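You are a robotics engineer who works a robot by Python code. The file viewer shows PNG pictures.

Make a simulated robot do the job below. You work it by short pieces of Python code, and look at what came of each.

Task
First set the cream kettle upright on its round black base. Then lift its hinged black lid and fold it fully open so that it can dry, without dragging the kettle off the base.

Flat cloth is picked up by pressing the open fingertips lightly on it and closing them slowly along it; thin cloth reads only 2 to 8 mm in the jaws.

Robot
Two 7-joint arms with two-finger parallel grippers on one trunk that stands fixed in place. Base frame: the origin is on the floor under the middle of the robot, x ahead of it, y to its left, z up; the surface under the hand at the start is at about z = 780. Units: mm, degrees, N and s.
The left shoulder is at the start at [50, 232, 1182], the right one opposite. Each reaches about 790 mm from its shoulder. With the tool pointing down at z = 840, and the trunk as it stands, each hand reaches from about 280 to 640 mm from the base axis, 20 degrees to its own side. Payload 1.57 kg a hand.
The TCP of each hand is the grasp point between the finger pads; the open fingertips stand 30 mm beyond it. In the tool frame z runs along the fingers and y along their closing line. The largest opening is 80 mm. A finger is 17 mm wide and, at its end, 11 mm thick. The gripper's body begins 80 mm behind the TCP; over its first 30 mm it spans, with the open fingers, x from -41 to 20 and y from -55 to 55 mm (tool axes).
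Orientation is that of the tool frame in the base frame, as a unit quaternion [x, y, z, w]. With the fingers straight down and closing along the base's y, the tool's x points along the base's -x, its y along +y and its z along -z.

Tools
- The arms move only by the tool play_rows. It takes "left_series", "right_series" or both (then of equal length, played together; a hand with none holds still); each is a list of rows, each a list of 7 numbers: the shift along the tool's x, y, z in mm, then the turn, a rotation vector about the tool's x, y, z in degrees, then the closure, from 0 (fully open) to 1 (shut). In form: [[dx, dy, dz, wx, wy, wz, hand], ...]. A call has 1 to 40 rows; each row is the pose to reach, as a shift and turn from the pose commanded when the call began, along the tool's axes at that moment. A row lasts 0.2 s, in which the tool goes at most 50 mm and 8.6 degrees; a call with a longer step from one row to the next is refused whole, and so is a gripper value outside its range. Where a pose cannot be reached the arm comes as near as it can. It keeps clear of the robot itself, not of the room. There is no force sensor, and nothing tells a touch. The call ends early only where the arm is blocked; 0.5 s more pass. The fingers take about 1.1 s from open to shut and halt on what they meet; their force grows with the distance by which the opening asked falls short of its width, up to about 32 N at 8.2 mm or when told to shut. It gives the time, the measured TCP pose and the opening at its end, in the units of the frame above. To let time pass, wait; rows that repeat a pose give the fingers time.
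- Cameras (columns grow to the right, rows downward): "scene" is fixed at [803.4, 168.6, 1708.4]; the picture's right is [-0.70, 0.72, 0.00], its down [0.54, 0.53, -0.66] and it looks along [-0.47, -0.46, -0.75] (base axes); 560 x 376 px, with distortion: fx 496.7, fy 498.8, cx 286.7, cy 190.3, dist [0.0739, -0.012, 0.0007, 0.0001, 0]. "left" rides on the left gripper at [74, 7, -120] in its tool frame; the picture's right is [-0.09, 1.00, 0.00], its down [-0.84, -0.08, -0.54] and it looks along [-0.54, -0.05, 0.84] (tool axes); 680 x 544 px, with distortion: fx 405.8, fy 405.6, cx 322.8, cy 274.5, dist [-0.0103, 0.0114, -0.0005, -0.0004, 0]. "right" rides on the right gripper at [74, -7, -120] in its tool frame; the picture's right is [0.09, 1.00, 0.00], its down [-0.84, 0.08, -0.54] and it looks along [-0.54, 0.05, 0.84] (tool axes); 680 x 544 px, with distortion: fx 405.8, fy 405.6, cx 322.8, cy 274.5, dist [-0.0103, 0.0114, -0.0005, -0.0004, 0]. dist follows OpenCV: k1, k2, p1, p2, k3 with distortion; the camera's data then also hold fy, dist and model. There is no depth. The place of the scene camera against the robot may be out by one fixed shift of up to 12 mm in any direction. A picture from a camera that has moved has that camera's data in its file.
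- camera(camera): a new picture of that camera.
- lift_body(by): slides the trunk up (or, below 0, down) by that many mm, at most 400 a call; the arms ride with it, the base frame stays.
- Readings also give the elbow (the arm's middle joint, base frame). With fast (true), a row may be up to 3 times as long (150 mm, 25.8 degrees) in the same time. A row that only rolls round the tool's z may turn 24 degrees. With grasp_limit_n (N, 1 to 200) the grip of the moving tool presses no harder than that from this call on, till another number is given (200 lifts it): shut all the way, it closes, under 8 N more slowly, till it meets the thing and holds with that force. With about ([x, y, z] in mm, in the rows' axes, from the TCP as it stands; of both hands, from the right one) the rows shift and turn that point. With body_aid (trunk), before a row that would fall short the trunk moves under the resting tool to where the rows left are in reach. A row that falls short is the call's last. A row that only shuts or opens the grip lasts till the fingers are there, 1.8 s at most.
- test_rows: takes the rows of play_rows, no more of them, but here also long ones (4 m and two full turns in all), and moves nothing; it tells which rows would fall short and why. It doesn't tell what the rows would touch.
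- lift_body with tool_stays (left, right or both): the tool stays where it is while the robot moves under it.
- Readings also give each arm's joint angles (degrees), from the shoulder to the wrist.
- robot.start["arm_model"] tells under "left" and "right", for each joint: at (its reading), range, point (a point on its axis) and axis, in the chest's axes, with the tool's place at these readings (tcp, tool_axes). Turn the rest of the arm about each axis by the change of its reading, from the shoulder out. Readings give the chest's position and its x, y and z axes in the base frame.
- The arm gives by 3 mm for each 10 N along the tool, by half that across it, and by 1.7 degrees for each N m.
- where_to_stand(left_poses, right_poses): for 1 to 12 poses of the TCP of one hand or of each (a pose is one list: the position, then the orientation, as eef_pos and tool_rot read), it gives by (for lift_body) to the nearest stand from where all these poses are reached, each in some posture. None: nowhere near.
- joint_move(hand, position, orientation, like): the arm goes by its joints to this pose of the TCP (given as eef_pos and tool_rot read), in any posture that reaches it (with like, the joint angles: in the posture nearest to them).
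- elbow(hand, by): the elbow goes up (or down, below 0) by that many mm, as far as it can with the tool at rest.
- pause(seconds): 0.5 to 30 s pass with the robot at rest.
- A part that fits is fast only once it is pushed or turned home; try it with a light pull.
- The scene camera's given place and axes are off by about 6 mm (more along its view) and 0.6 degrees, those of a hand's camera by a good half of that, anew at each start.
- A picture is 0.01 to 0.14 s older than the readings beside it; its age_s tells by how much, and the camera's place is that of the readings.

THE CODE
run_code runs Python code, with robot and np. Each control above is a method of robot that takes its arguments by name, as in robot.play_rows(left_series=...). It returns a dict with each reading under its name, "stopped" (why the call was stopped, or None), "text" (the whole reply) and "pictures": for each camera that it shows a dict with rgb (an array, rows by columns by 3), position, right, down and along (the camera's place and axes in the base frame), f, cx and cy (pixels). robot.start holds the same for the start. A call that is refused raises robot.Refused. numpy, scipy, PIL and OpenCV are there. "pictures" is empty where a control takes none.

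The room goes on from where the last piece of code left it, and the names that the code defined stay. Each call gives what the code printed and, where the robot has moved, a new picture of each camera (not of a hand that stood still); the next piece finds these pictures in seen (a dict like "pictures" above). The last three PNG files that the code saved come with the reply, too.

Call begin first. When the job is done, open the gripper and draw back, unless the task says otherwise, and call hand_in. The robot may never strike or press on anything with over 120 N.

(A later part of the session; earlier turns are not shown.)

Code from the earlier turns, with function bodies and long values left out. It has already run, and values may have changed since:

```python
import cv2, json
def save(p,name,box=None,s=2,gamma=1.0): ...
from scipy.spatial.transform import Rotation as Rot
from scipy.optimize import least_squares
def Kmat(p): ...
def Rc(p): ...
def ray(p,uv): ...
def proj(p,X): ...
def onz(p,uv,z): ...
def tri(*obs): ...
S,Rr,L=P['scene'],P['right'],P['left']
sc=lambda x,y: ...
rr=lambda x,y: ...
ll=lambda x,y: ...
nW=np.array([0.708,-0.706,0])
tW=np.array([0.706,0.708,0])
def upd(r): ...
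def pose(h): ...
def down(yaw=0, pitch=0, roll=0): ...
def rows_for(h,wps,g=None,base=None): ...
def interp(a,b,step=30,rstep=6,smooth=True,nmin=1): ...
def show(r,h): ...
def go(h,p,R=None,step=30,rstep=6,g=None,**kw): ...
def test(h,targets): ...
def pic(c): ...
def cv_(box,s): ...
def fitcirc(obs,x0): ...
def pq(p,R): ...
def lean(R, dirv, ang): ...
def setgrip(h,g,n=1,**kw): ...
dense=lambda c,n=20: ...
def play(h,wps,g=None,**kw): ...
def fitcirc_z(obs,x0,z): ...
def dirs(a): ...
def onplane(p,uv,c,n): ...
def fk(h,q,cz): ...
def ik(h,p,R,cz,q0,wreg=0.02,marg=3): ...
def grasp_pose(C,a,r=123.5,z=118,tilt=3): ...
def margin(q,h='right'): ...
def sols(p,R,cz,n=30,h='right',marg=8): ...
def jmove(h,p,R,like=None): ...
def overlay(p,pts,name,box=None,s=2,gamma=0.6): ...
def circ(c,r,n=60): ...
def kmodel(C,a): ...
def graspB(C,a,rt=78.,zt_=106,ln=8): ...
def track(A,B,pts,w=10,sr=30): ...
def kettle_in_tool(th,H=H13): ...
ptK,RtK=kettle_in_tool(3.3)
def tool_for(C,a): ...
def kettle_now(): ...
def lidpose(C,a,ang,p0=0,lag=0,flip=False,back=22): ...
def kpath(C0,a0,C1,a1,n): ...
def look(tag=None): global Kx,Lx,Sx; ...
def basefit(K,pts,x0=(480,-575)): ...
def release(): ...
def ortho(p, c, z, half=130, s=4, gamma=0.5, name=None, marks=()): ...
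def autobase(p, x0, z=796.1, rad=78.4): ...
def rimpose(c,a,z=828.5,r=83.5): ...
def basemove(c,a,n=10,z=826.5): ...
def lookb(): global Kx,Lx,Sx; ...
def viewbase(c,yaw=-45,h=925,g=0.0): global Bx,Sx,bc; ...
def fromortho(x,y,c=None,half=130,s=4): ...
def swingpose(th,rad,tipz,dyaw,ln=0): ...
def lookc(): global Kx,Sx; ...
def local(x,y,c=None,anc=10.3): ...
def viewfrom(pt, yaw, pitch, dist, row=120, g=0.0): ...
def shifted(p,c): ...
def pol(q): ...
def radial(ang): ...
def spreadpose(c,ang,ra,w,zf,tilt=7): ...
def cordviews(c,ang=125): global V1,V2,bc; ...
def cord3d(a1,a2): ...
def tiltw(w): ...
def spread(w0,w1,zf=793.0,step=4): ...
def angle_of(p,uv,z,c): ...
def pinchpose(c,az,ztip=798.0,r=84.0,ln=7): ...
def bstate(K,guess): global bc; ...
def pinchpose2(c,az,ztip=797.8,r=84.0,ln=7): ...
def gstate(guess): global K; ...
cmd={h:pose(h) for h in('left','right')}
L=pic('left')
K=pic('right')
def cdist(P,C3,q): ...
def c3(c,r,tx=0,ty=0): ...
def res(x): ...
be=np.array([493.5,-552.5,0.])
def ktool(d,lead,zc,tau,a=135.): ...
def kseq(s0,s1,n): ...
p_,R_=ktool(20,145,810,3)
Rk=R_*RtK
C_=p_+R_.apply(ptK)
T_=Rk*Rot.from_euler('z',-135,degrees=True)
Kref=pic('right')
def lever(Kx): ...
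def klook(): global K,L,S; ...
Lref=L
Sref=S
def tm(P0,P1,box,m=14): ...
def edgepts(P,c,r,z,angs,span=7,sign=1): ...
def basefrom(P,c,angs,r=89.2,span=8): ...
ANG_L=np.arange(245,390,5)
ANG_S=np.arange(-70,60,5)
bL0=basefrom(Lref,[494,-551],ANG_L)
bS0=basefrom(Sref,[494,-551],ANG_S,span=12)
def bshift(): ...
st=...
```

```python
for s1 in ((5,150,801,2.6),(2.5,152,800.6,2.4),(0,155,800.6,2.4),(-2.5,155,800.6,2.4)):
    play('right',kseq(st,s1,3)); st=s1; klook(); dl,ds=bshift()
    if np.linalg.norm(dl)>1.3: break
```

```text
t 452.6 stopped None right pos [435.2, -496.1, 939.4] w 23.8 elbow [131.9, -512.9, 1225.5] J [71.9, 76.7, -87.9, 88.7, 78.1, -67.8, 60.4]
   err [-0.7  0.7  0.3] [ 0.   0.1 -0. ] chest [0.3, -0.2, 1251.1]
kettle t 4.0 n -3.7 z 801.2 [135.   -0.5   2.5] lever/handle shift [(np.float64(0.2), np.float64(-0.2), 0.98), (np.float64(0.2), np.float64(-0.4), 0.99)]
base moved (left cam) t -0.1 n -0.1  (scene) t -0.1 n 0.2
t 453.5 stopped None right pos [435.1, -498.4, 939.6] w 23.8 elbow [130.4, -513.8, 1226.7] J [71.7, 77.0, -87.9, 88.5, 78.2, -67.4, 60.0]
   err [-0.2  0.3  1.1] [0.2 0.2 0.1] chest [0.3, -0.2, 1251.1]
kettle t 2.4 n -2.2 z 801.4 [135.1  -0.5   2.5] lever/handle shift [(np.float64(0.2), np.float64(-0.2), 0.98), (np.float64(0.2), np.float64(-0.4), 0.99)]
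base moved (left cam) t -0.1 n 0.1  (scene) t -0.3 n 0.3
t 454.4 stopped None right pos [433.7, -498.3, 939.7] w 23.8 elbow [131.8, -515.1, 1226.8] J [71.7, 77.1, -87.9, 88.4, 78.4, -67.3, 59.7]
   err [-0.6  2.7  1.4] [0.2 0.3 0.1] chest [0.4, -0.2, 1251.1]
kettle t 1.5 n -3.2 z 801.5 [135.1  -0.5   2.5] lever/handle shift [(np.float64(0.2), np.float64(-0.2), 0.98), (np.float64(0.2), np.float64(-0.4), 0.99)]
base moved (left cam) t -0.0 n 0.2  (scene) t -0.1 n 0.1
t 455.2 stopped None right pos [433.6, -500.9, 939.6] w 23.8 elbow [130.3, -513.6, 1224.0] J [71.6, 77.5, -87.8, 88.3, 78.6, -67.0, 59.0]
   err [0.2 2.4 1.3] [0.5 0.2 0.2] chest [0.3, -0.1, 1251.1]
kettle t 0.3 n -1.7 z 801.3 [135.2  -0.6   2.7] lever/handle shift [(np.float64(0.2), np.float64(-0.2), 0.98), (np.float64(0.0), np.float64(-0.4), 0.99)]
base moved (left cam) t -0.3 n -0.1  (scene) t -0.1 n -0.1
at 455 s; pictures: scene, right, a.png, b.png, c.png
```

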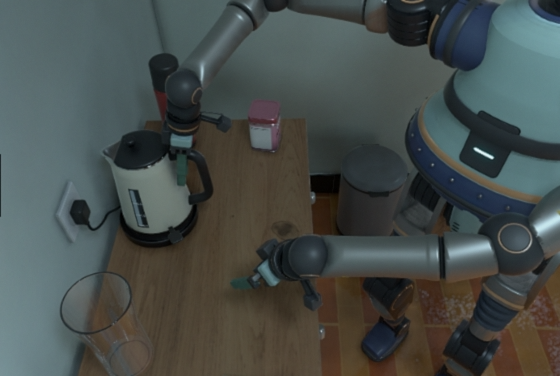

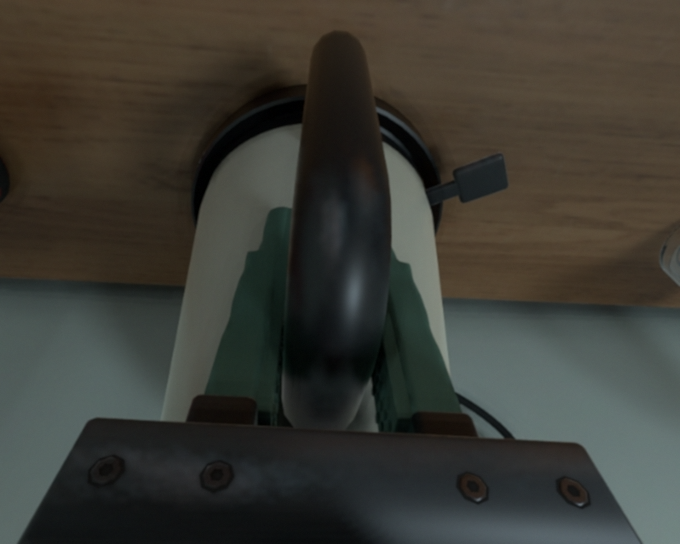

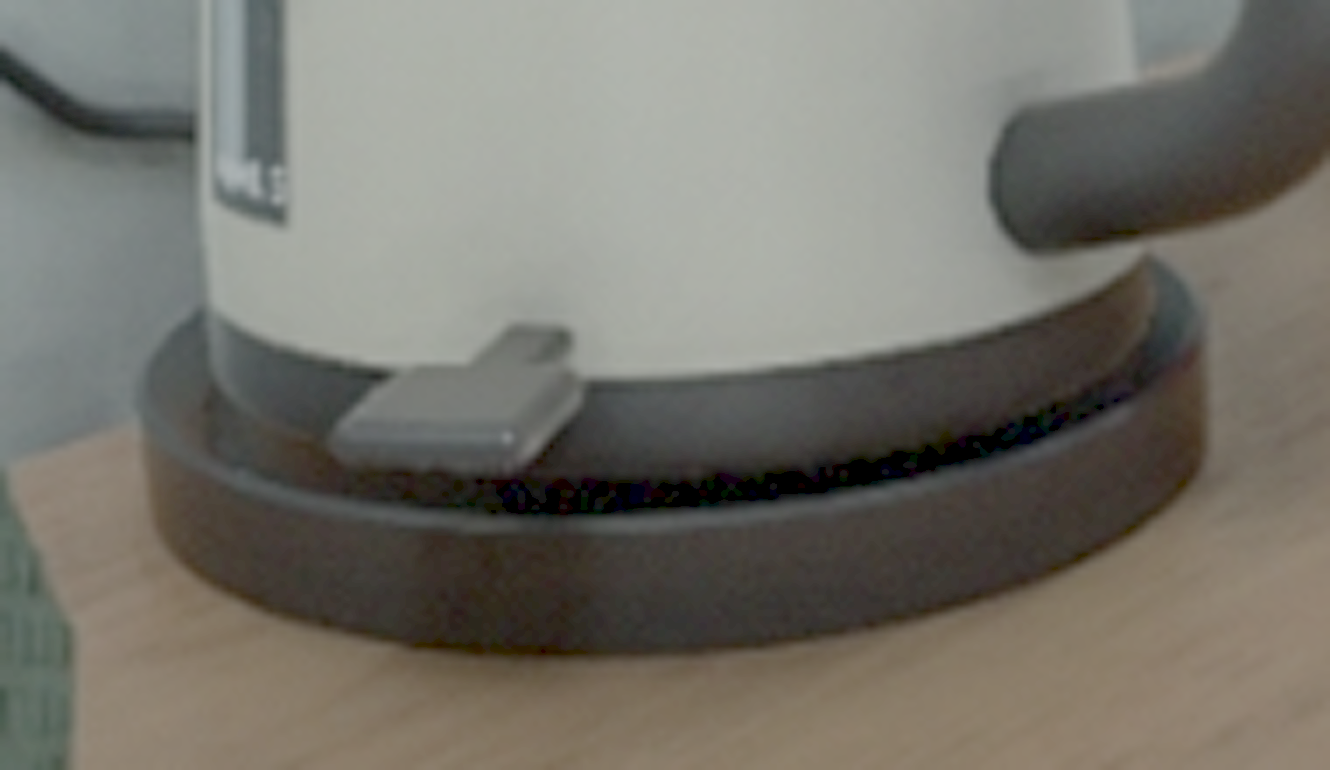

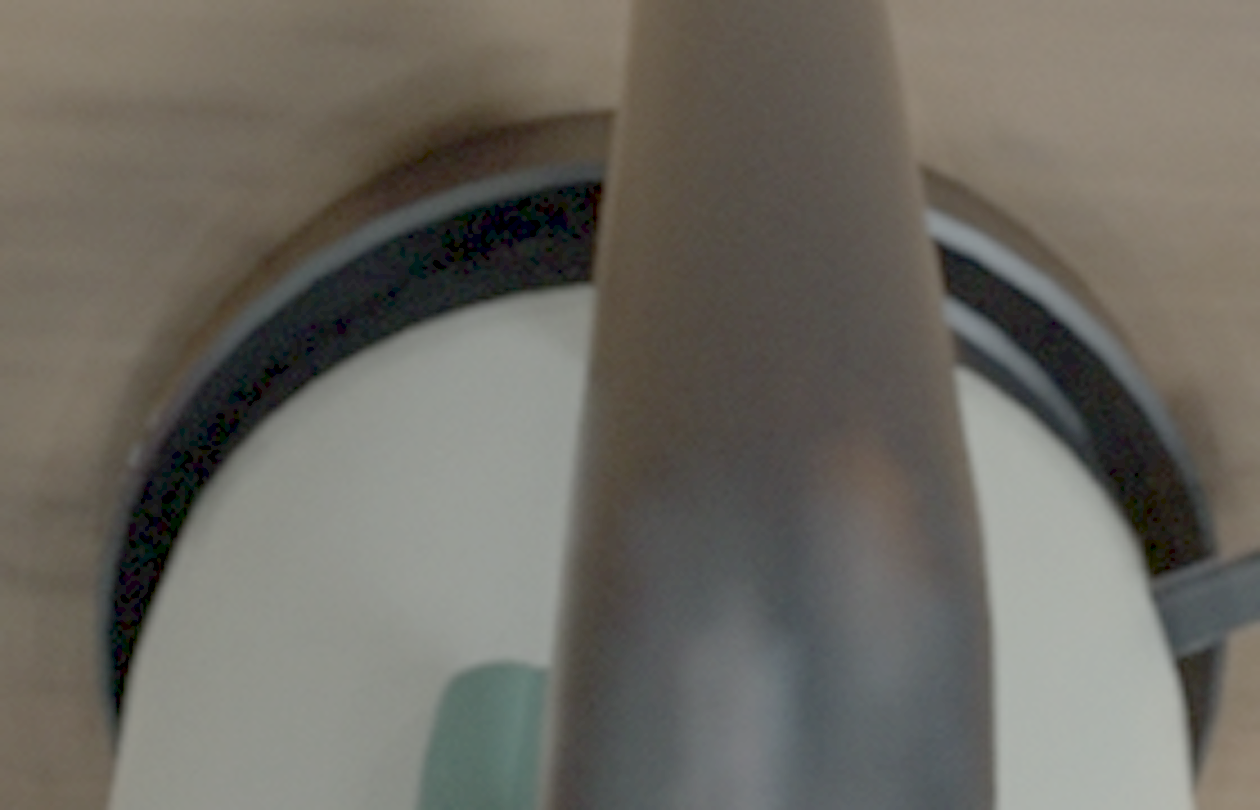

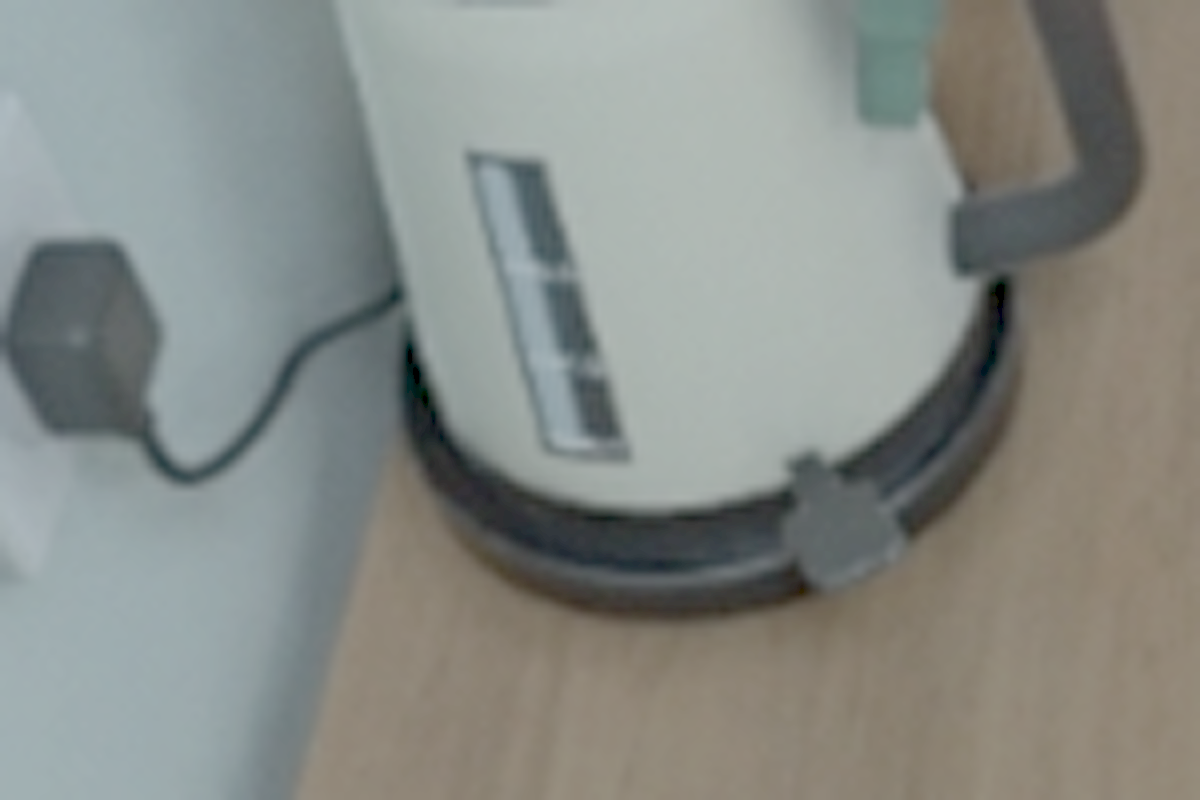

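```python
for s1 in ((-2,140,799,1.2),(-1.5,130,797.3,0),(-1,130,795.8,0)):
    play('right',kseq(st,s1,4)); st=s1; klook(); dl,ds=bshift()
```

```text
t 456.3 stopped None right pos [435.2, -501.0, 938.1] w 23.8 elbow [136.3, -512.0, 1224.9] J [71.8, 76.1, -87.9, 87.9, 77.2, -68.6, 60.3]
   err [-0.6 -0.6  1.6] [ 0.2  0.4 -0.1] chest [0.3, -0.1, 1251.1]
kettle t -2.9 n 0.2 z 800.1 [134.9   0.3   1.4] lever/handle shift [(np.float64(0.4), np.float64(-0.4), 0.96), (np.float64(0.2), np.float64(-0.4), 0.99)]
base moved (left cam) t -0.9 n 0.2  (scene) t -1.6 n 0.9
t 457.3 stopped None right pos [435.9, -497.3, 934.7] w 23.8 elbow [138.7, -514.1, 1221.0] J [71.5, 75.6, -88.2, 88.7, 75.2, -68.8, 62.4]
   err [-0.5 -0.2  1. ] [ 0.1  0.2 -0.2] chest [0.4, -0.1, 1251.1]
kettle t -1.9 n 0.4 z 798.0 [134.8   0.2   0.1] lever/handle shift [(np.float64(0.4), np.float64(-0.4), 0.9), (np.float64(0.2), np.float64(-0.4), 0.99)]
base moved (left cam) t -1.1 n 0.1  (scene) t -1.4 n 0.6
t 458.4 stopped None right pos [436.9, -497.0, 933.1] w 23.8 elbow [138.7, -514.1, 1221.0] J [71.3, 75.5, -88.3, 89.0, 75.0, -68.5, 62.8]
   err [ 0.6 -0.4  0.9] [ 0.1  0.2 -0.1] chest [0.3, -0.1, 1251.1]
kettle t -0.9 n 1.0 z 796.4 [134.9   0.2   0.1] lever/handle shift [(np.float64(0.4), np.float64(-0.4), 0.89), (np.float64(0.2), np.float64(-0.4), 0.99)]
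base moved (left cam) t -0.9 n 0.4  (scene) t -1.3 n 0.8
at 458 s; pictures: scene, right, a.png, b.png, c.png
```

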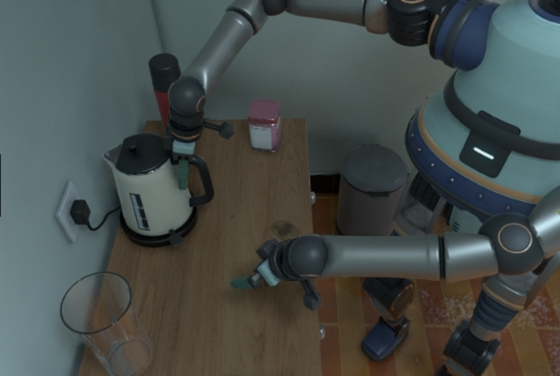

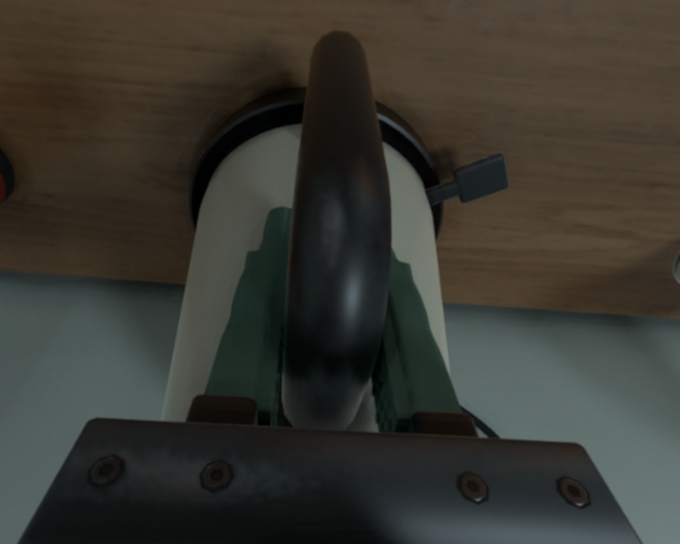

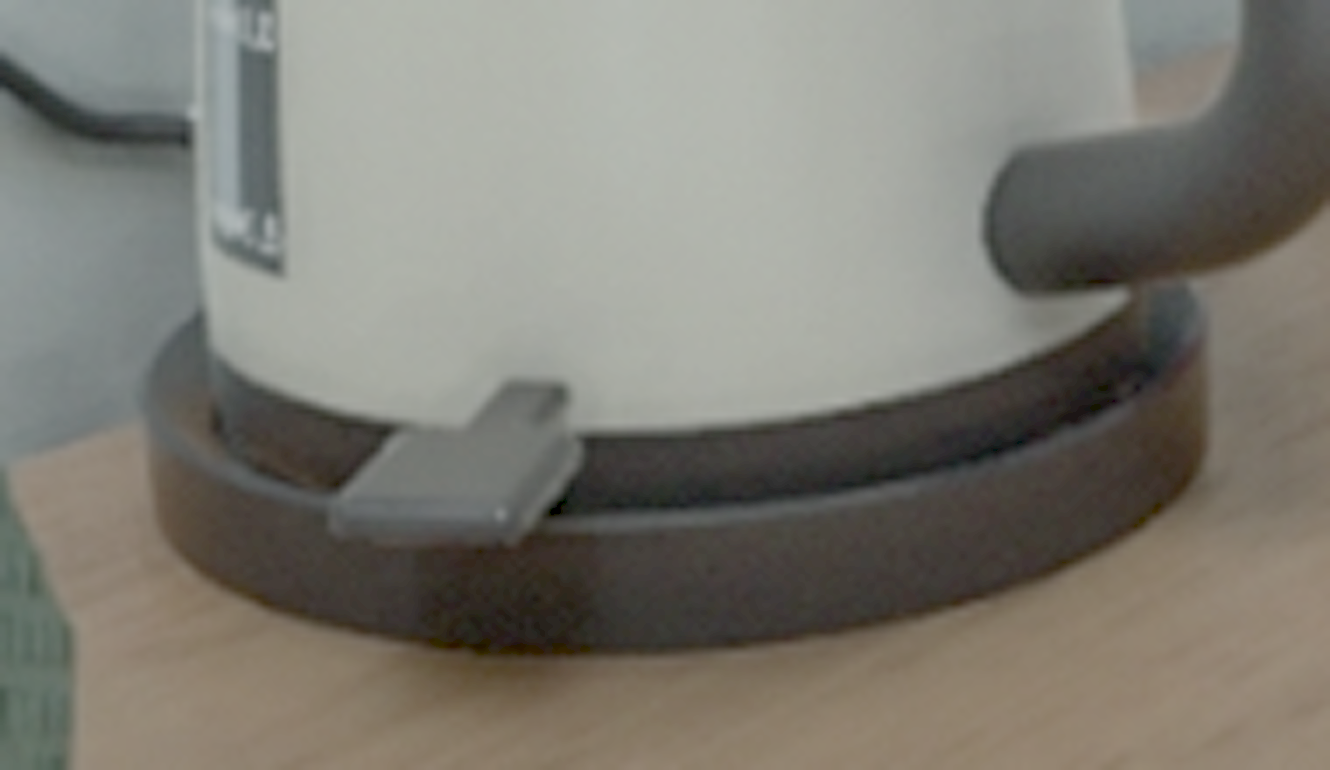

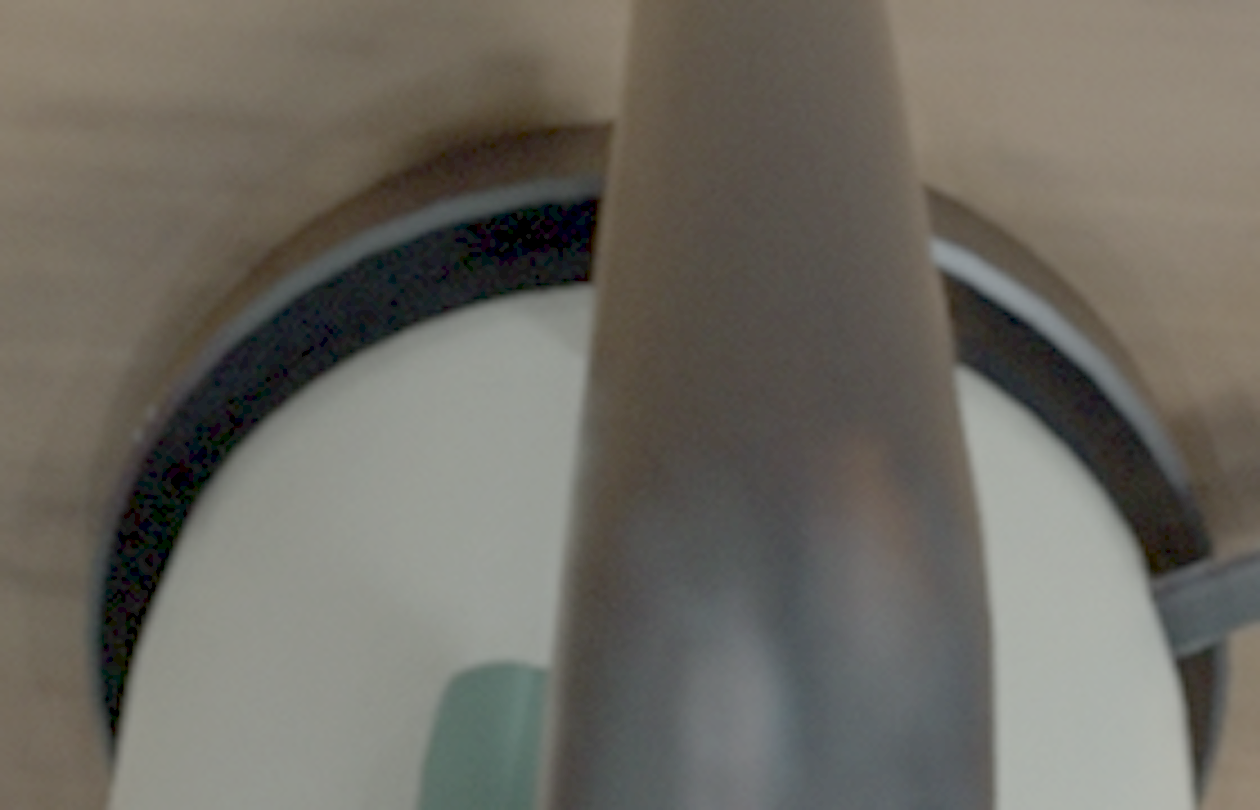

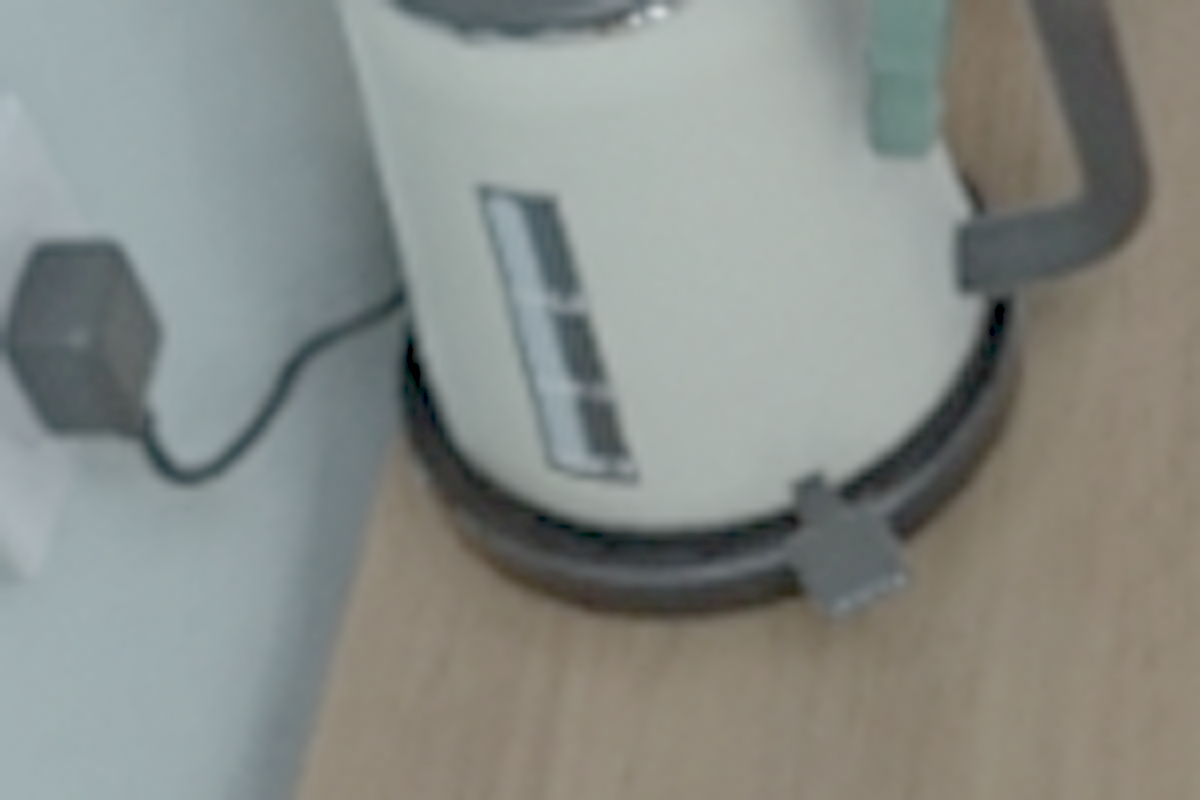

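```python
for s1 in ((-1,130,794.3,0),(-1,130,792.8,0),(-1,130,791.5,0)):
    play('right',kseq(st,s1,2)); st=s1; klook(); dl,ds=bshift()
    if kettle_now()[0][2]-s1[2]>2.8: break
```

```text
t 459.0 stopped None right pos [435.3, -496.1, 932.7] w 23.8 elbow [138.7, -514.1, 1221.0] J [71.1, 75.7, -88.3, 89.1, 74.9, -68.0, 62.9]
   err [-1.   0.5  2. ] [ 0.1 -0.  -0. ] chest [0.2, -0.0, 1251.1]
kettle t -0.8 n -0.4 z 796.2 [135.   -0.    0.1] lever/handle shift [(np.float64(0.4), np.float64(-0.4), 0.89), (np.float64(0.2), np.float64(-0.4), 0.99)]
base moved (left cam) t -1.1 n -0.1  (scene) t -1.7 n 0.8
t 459.6 stopped None right pos [435.3, -496.1, 932.5] w 23.8 elbow [134.8, -512.0, 1223.7] J [71.0, 75.7, -88.3, 89.1, 74.8, -67.8, 63.0]
   err [-1.   0.5  3.3] [ 0.2 -0.2 -0.2] chest [-0.0, 0.3, 1251.1]
kettle t -0.6 n -0.3 z 796.1 [134.8  -0.2   0.2] lever/handle shift [(np.float64(0.4), np.float64(-0.4), 0.89), (np.float64(0.2), np.float64(-0.4), 0.99)]
base moved (left cam) t -1.1 n 0.3  (scene) t -1.5 n 0.7
at 460 s; pictures: scene, a.png, b.png, c.png
```

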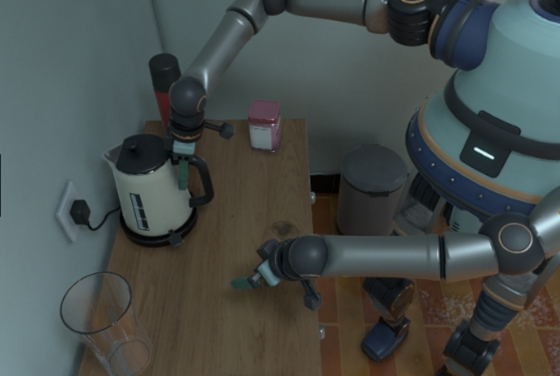

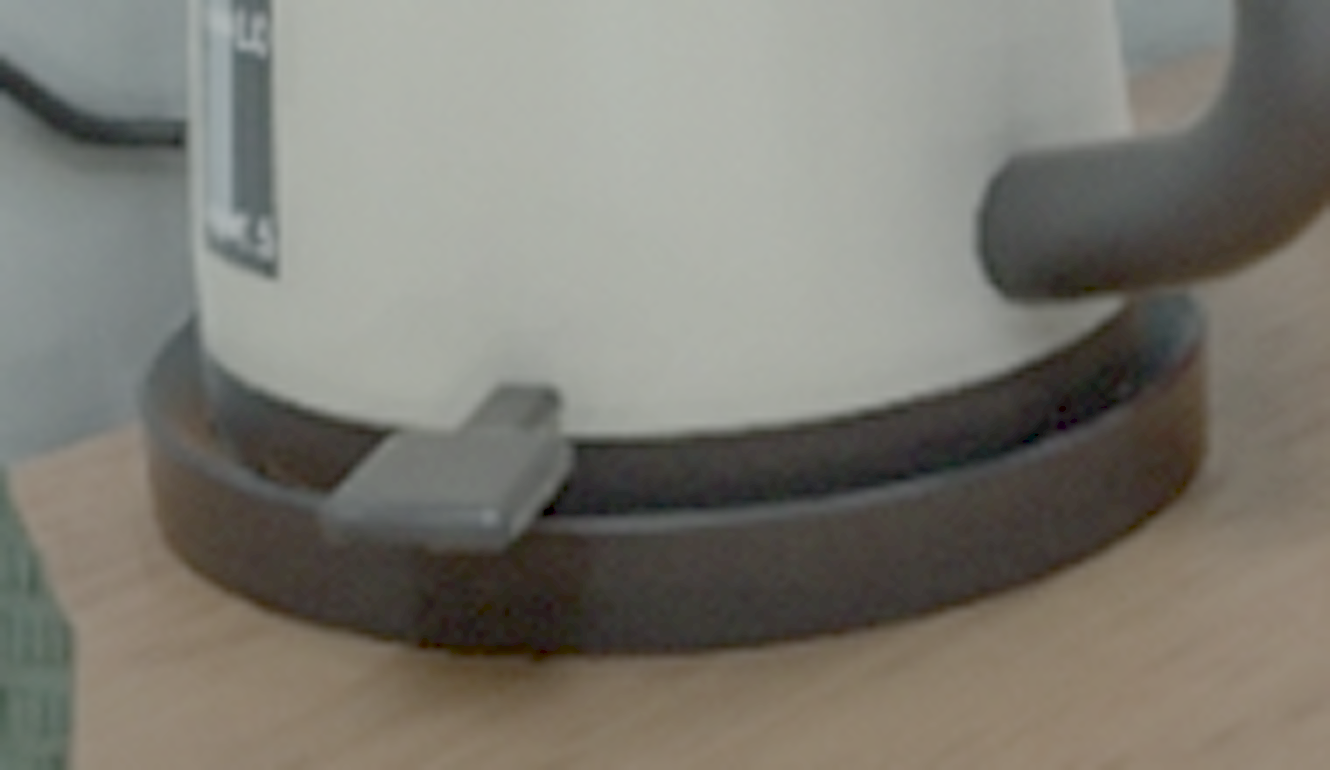

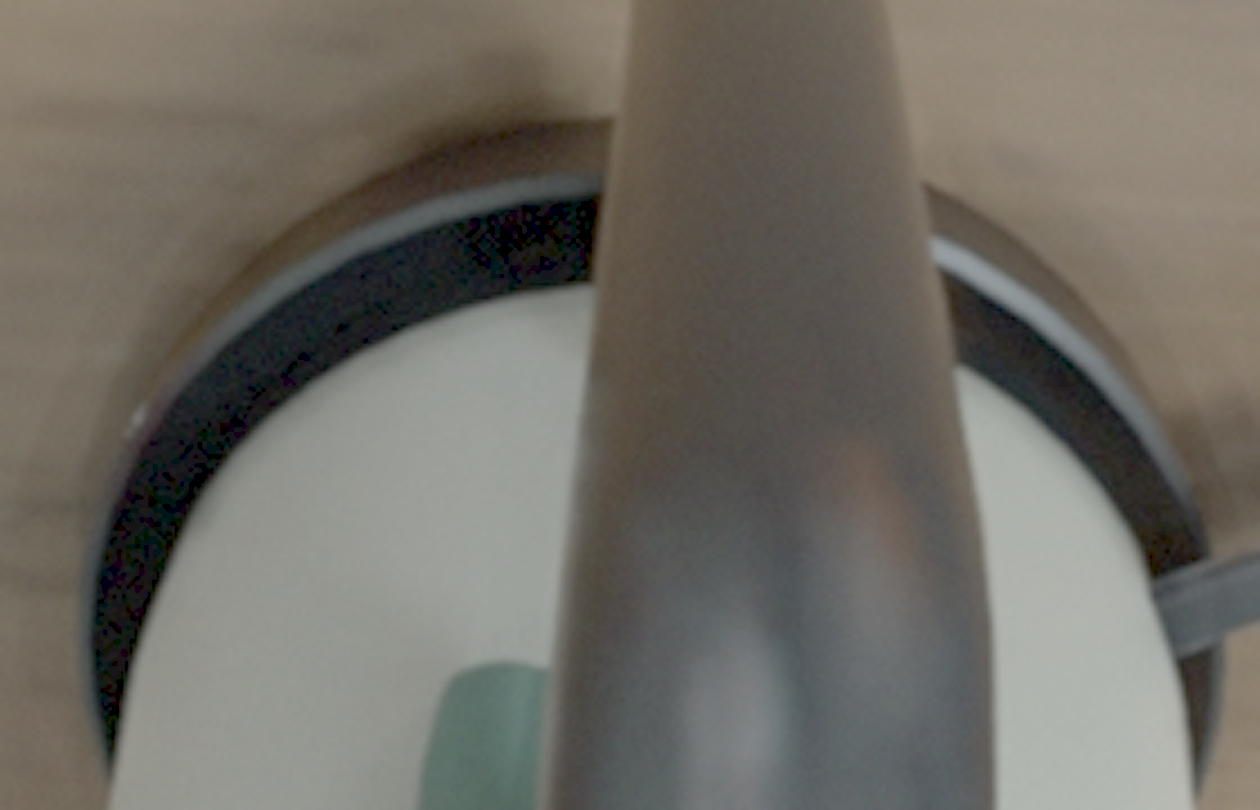

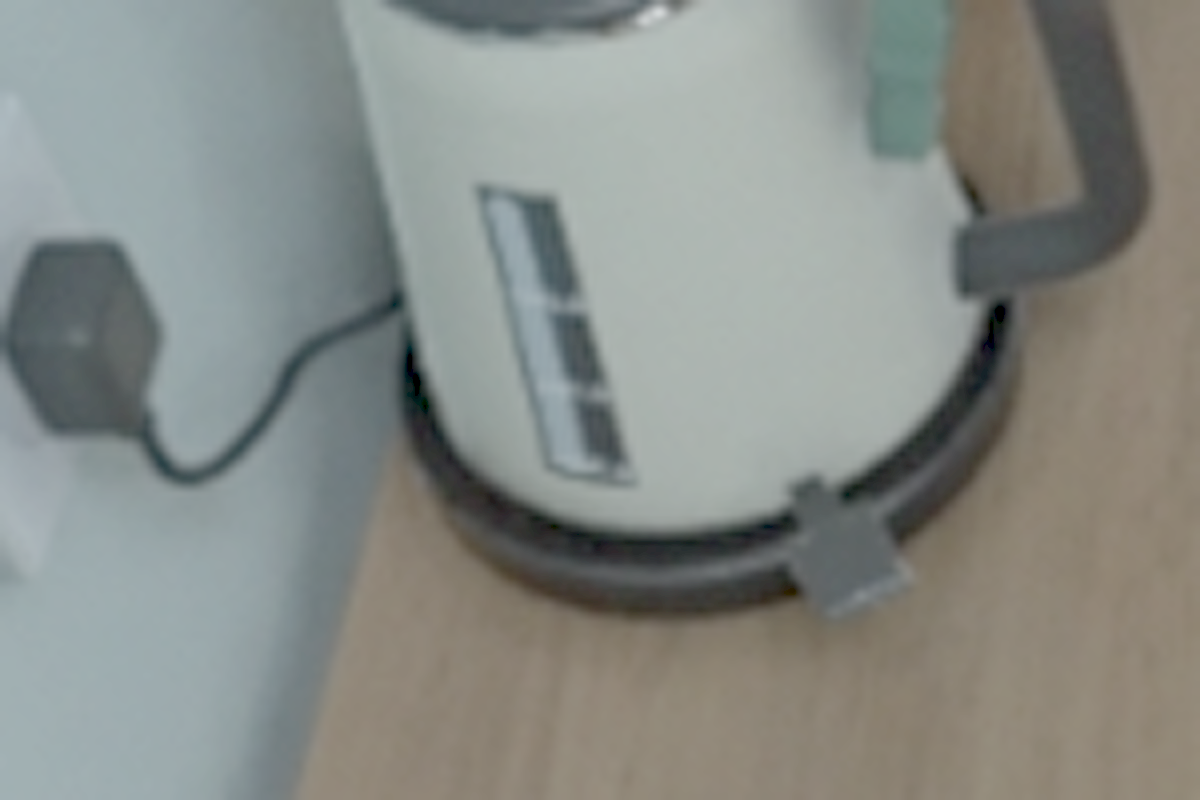

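```python
s1=(0,130,795,0); play('right',kseq(st,s1,2)); st=s1
Lb=pic('left'); Cs,es=kettle_now(); print(Cs,es)
release()
L=pic('left'); K=pic('right'); S=pic('scene')
print('kettle shift px in left cam',tm(Lb,L,(330,245,400,285),8),tm(Lb,L,(385,285,412,370),8)); bshift()
overlay(K,kmodel(Cs,es[0]),'a.png',None,2,0.55); save(L['rgb'][::-1,::-1],'b.png',(680-470,544-450,680-200,544-220),4.5,0.5);
```

```text
t 460.1 stopped None right pos [435.3, -496.0, 932.6] w 23.8 elbow [134.8, -512.0, 1223.7] J [71.1, 75.7, -88.2, 89.2, 74.8, -68.0, 63.1]
   err [-1.  -0.4  1.2] [ 0.2 -0.2 -0.2] chest [0.2, -0.0, 1251.0]
[ 492.9 -552.7  796.2] [134.8  -0.2   0.2]
t 460.6 stopped None right pos [435.3, -496.1, 932.9] w 24.0 elbow [138.4, -511.1, 1222.7] J [71.2, 75.5, -88.2, 89.1, 74.7, -68.4, 62.9]
   err [-1.  -0.5  1.5] [-0.1  0.1  0.1] chest [0.2, -0.0, 1251.0]
t 462.3 stopped None right pos [434.7, -496.4, 931.5] w 47.9 elbow [138.8, -514.1, 1218.9] J [70.9, 75.5, -88.2, 88.8, 74.8, -68.1, 62.7]
   err [-1.6 -0.8  0.1] [-0.1  0.1  0.1] chest [-0.1, 0.6, 1250.0]
t 462.9 stopped None right pos [434.6, -496.6, 931.4] w 55.8 elbow [138.8, -514.1, 1218.9] J [70.9, 75.5, -88.2, 88.8, 74.8, -68.1, 62.7]
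   err [-1.7 -1.  -0. ] [-0.1  0.1  0.1] chest [-0.1, 0.6, 1250.0]
t 464.0 stopped None right pos [431.6, -490.9, 951.3] w 55.8 elbow [130.5, -515.4, 1224.4] J [72.3, 77.2, -86.9, 92.3, 74.8, -71.1, 63.9]
   err [ 0.8 -0.9  1.1] [-0.1  0.  -0.1] chest [-0.1, 0.6, 1250.0]
t 465.6 stopped None right pos [415.8, -474.6, 1054.8] w 55.8 elbow [113.9, -519.3, 1245.5] J [81.0, 81.5, -78.1, 101.2, 78.8, -88.7, 64.7]
   err [-0.8  0.4  1.6] [-0.1  0.1  0.1] chest [-0.2, 0.6, 1250.0]
kettle shift px in left cam (0.6, -0.7, 1.0) (0.6, -0.9, 0.99)
base moved (left cam) t -0.6 n -1.5  (scene) t -1.6 n 0.6
at 466 s; pictures: scene, right, a.png, b.png
```

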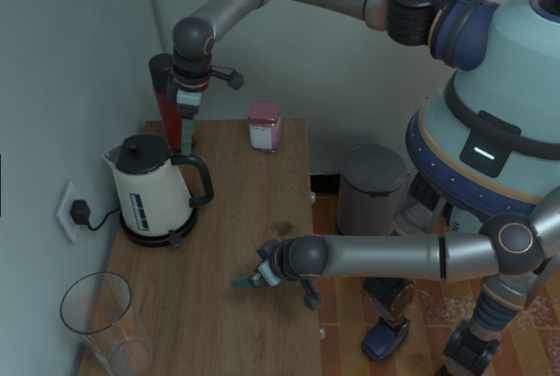

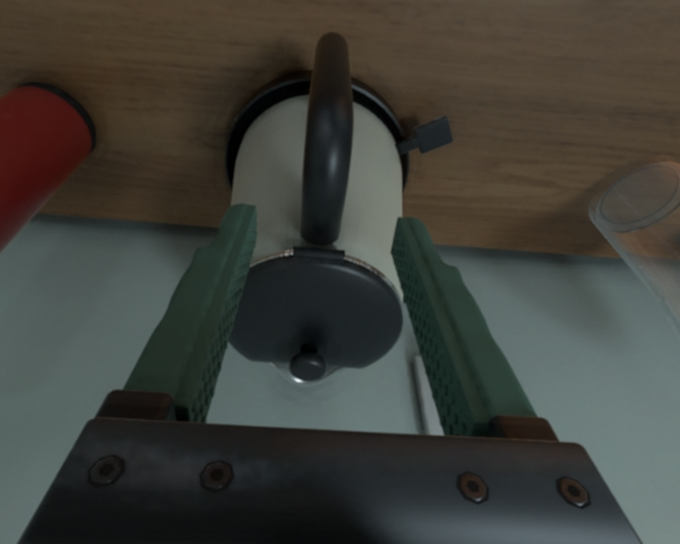

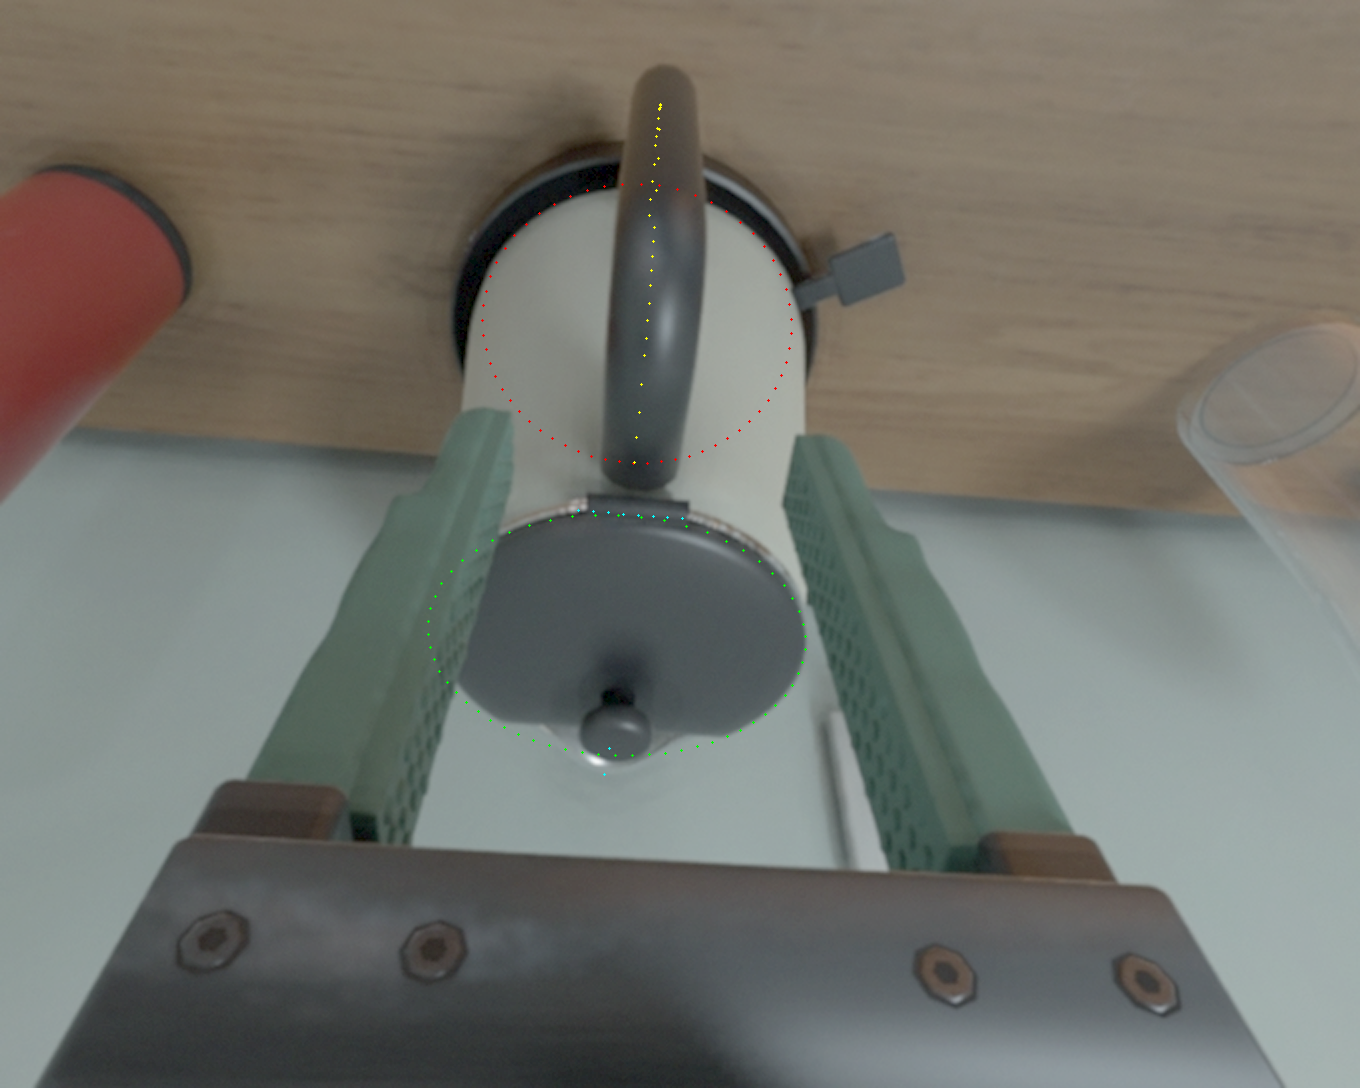

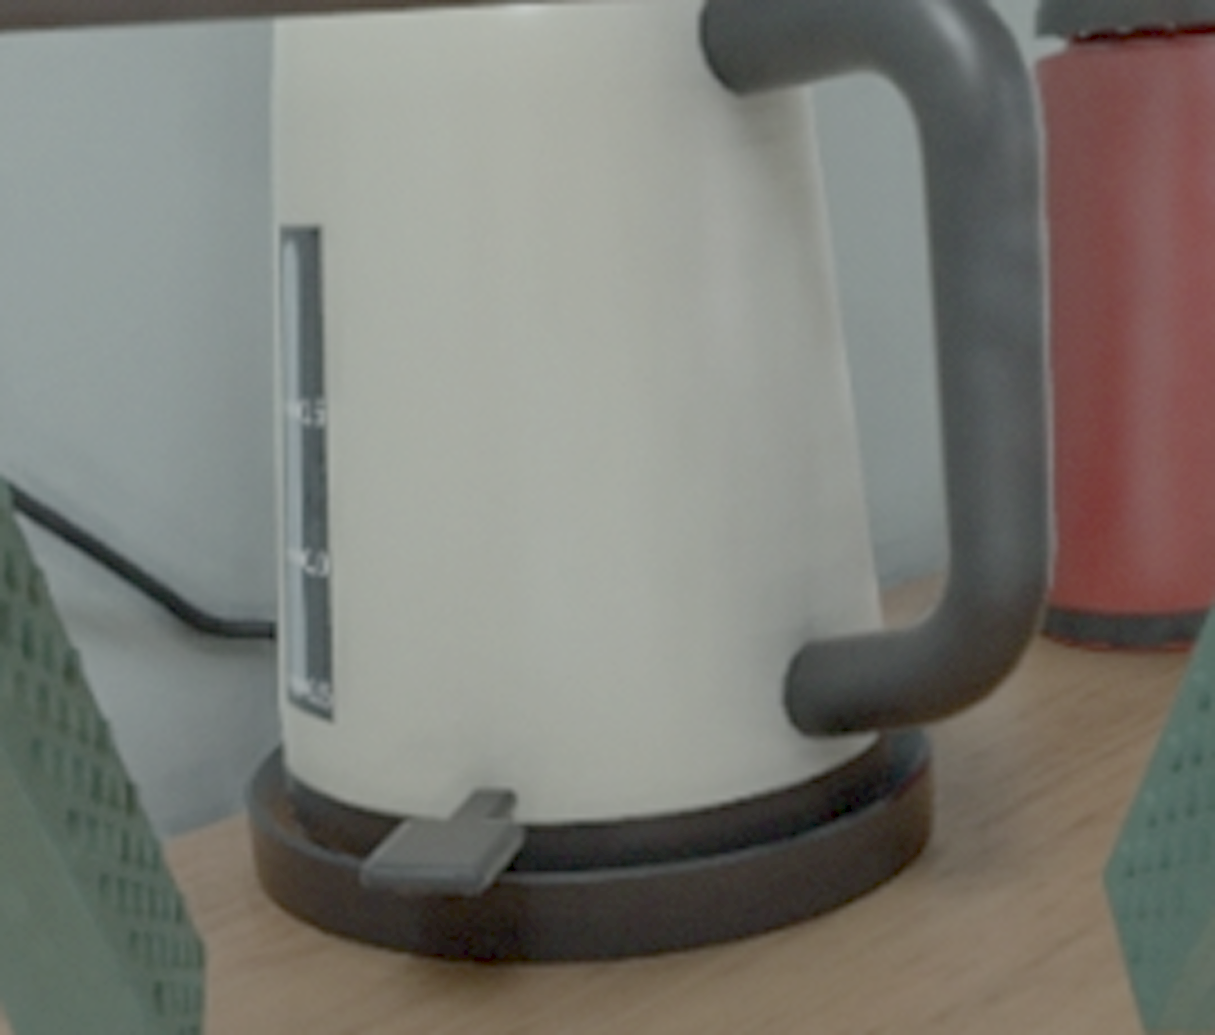

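```python
KA=K
go('left',[490,-215,1060],down(-92,46),step=35)
u,v=dirs(135.)
p,R=lidpose(Cs,135.,0)
go('right',cmd['right'][0]+[0,0,45],g=0.4)
go('right',p+[0,0,62],R,step=25)
setgrip('right',0.4,1)
KB=pic('right'); L=pic('left')
save(KA,'a.png',(240,230,420,400),6,0.5); 
overlay(KB,kmodel(Cs,es[0]),'b.png',(180,40,500,300),4,0.5); overlay(L,kmodel(Cs,es[0]),'c.png',(220,160,480,440),4,0.5);
```

```text
t 467.8 stopped None left pos [489.9, -215.4, 1059.0] w 80.1 elbow [330.4, 169.2, 1186.8] J [75.9, -8.7, -75.2, 52.6, 96.9, -56.9, -40.5]
   err [-0.1 -0.4 -1. ] [-0.   0.3  0.3] chest [-0.2, 0.5, 1255.1]
t 468.8 stopped None right pos [417.0, -474.6, 1099.0] w 47.9 elbow [120.1, -518.3, 1254.6] J [84.6, 80.5, -74.4, 100.1, 80.5, -95.7, 63.4]
   err [0.4 0.4 0.8] [-0.1  0.1  0.1] chest [-0.2, 0.5, 1255.1]
t 470.6 stopped None right pos [502.2, -563.4, 1099.3] w 47.9 elbow [241.4, -456.8, 1268.4] J [90.4, 53.3, -74.6, 36.2, 77.3, -99.7, 26.9]
   err [-0.6 -0.8  1.1] [ 0.   0.4 -0. ] chest [-0.4, -0.1, 1259.4]
t 470.9 stopped None right pos [502.2, -563.3, 1099.4] w 47.9 elbow [241.4, -456.8, 1268.4] J [90.4, 53.4, -74.7, 36.5, 77.2, -99.7, 27.1]
   err [-0.6 -0.7  1.2] [-0.1  0.3 -0. ] chest [-0.3, -0.1, 1259.4]
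at 471 s; pictures: scene, right, left, a.png, b.png, c.png
```

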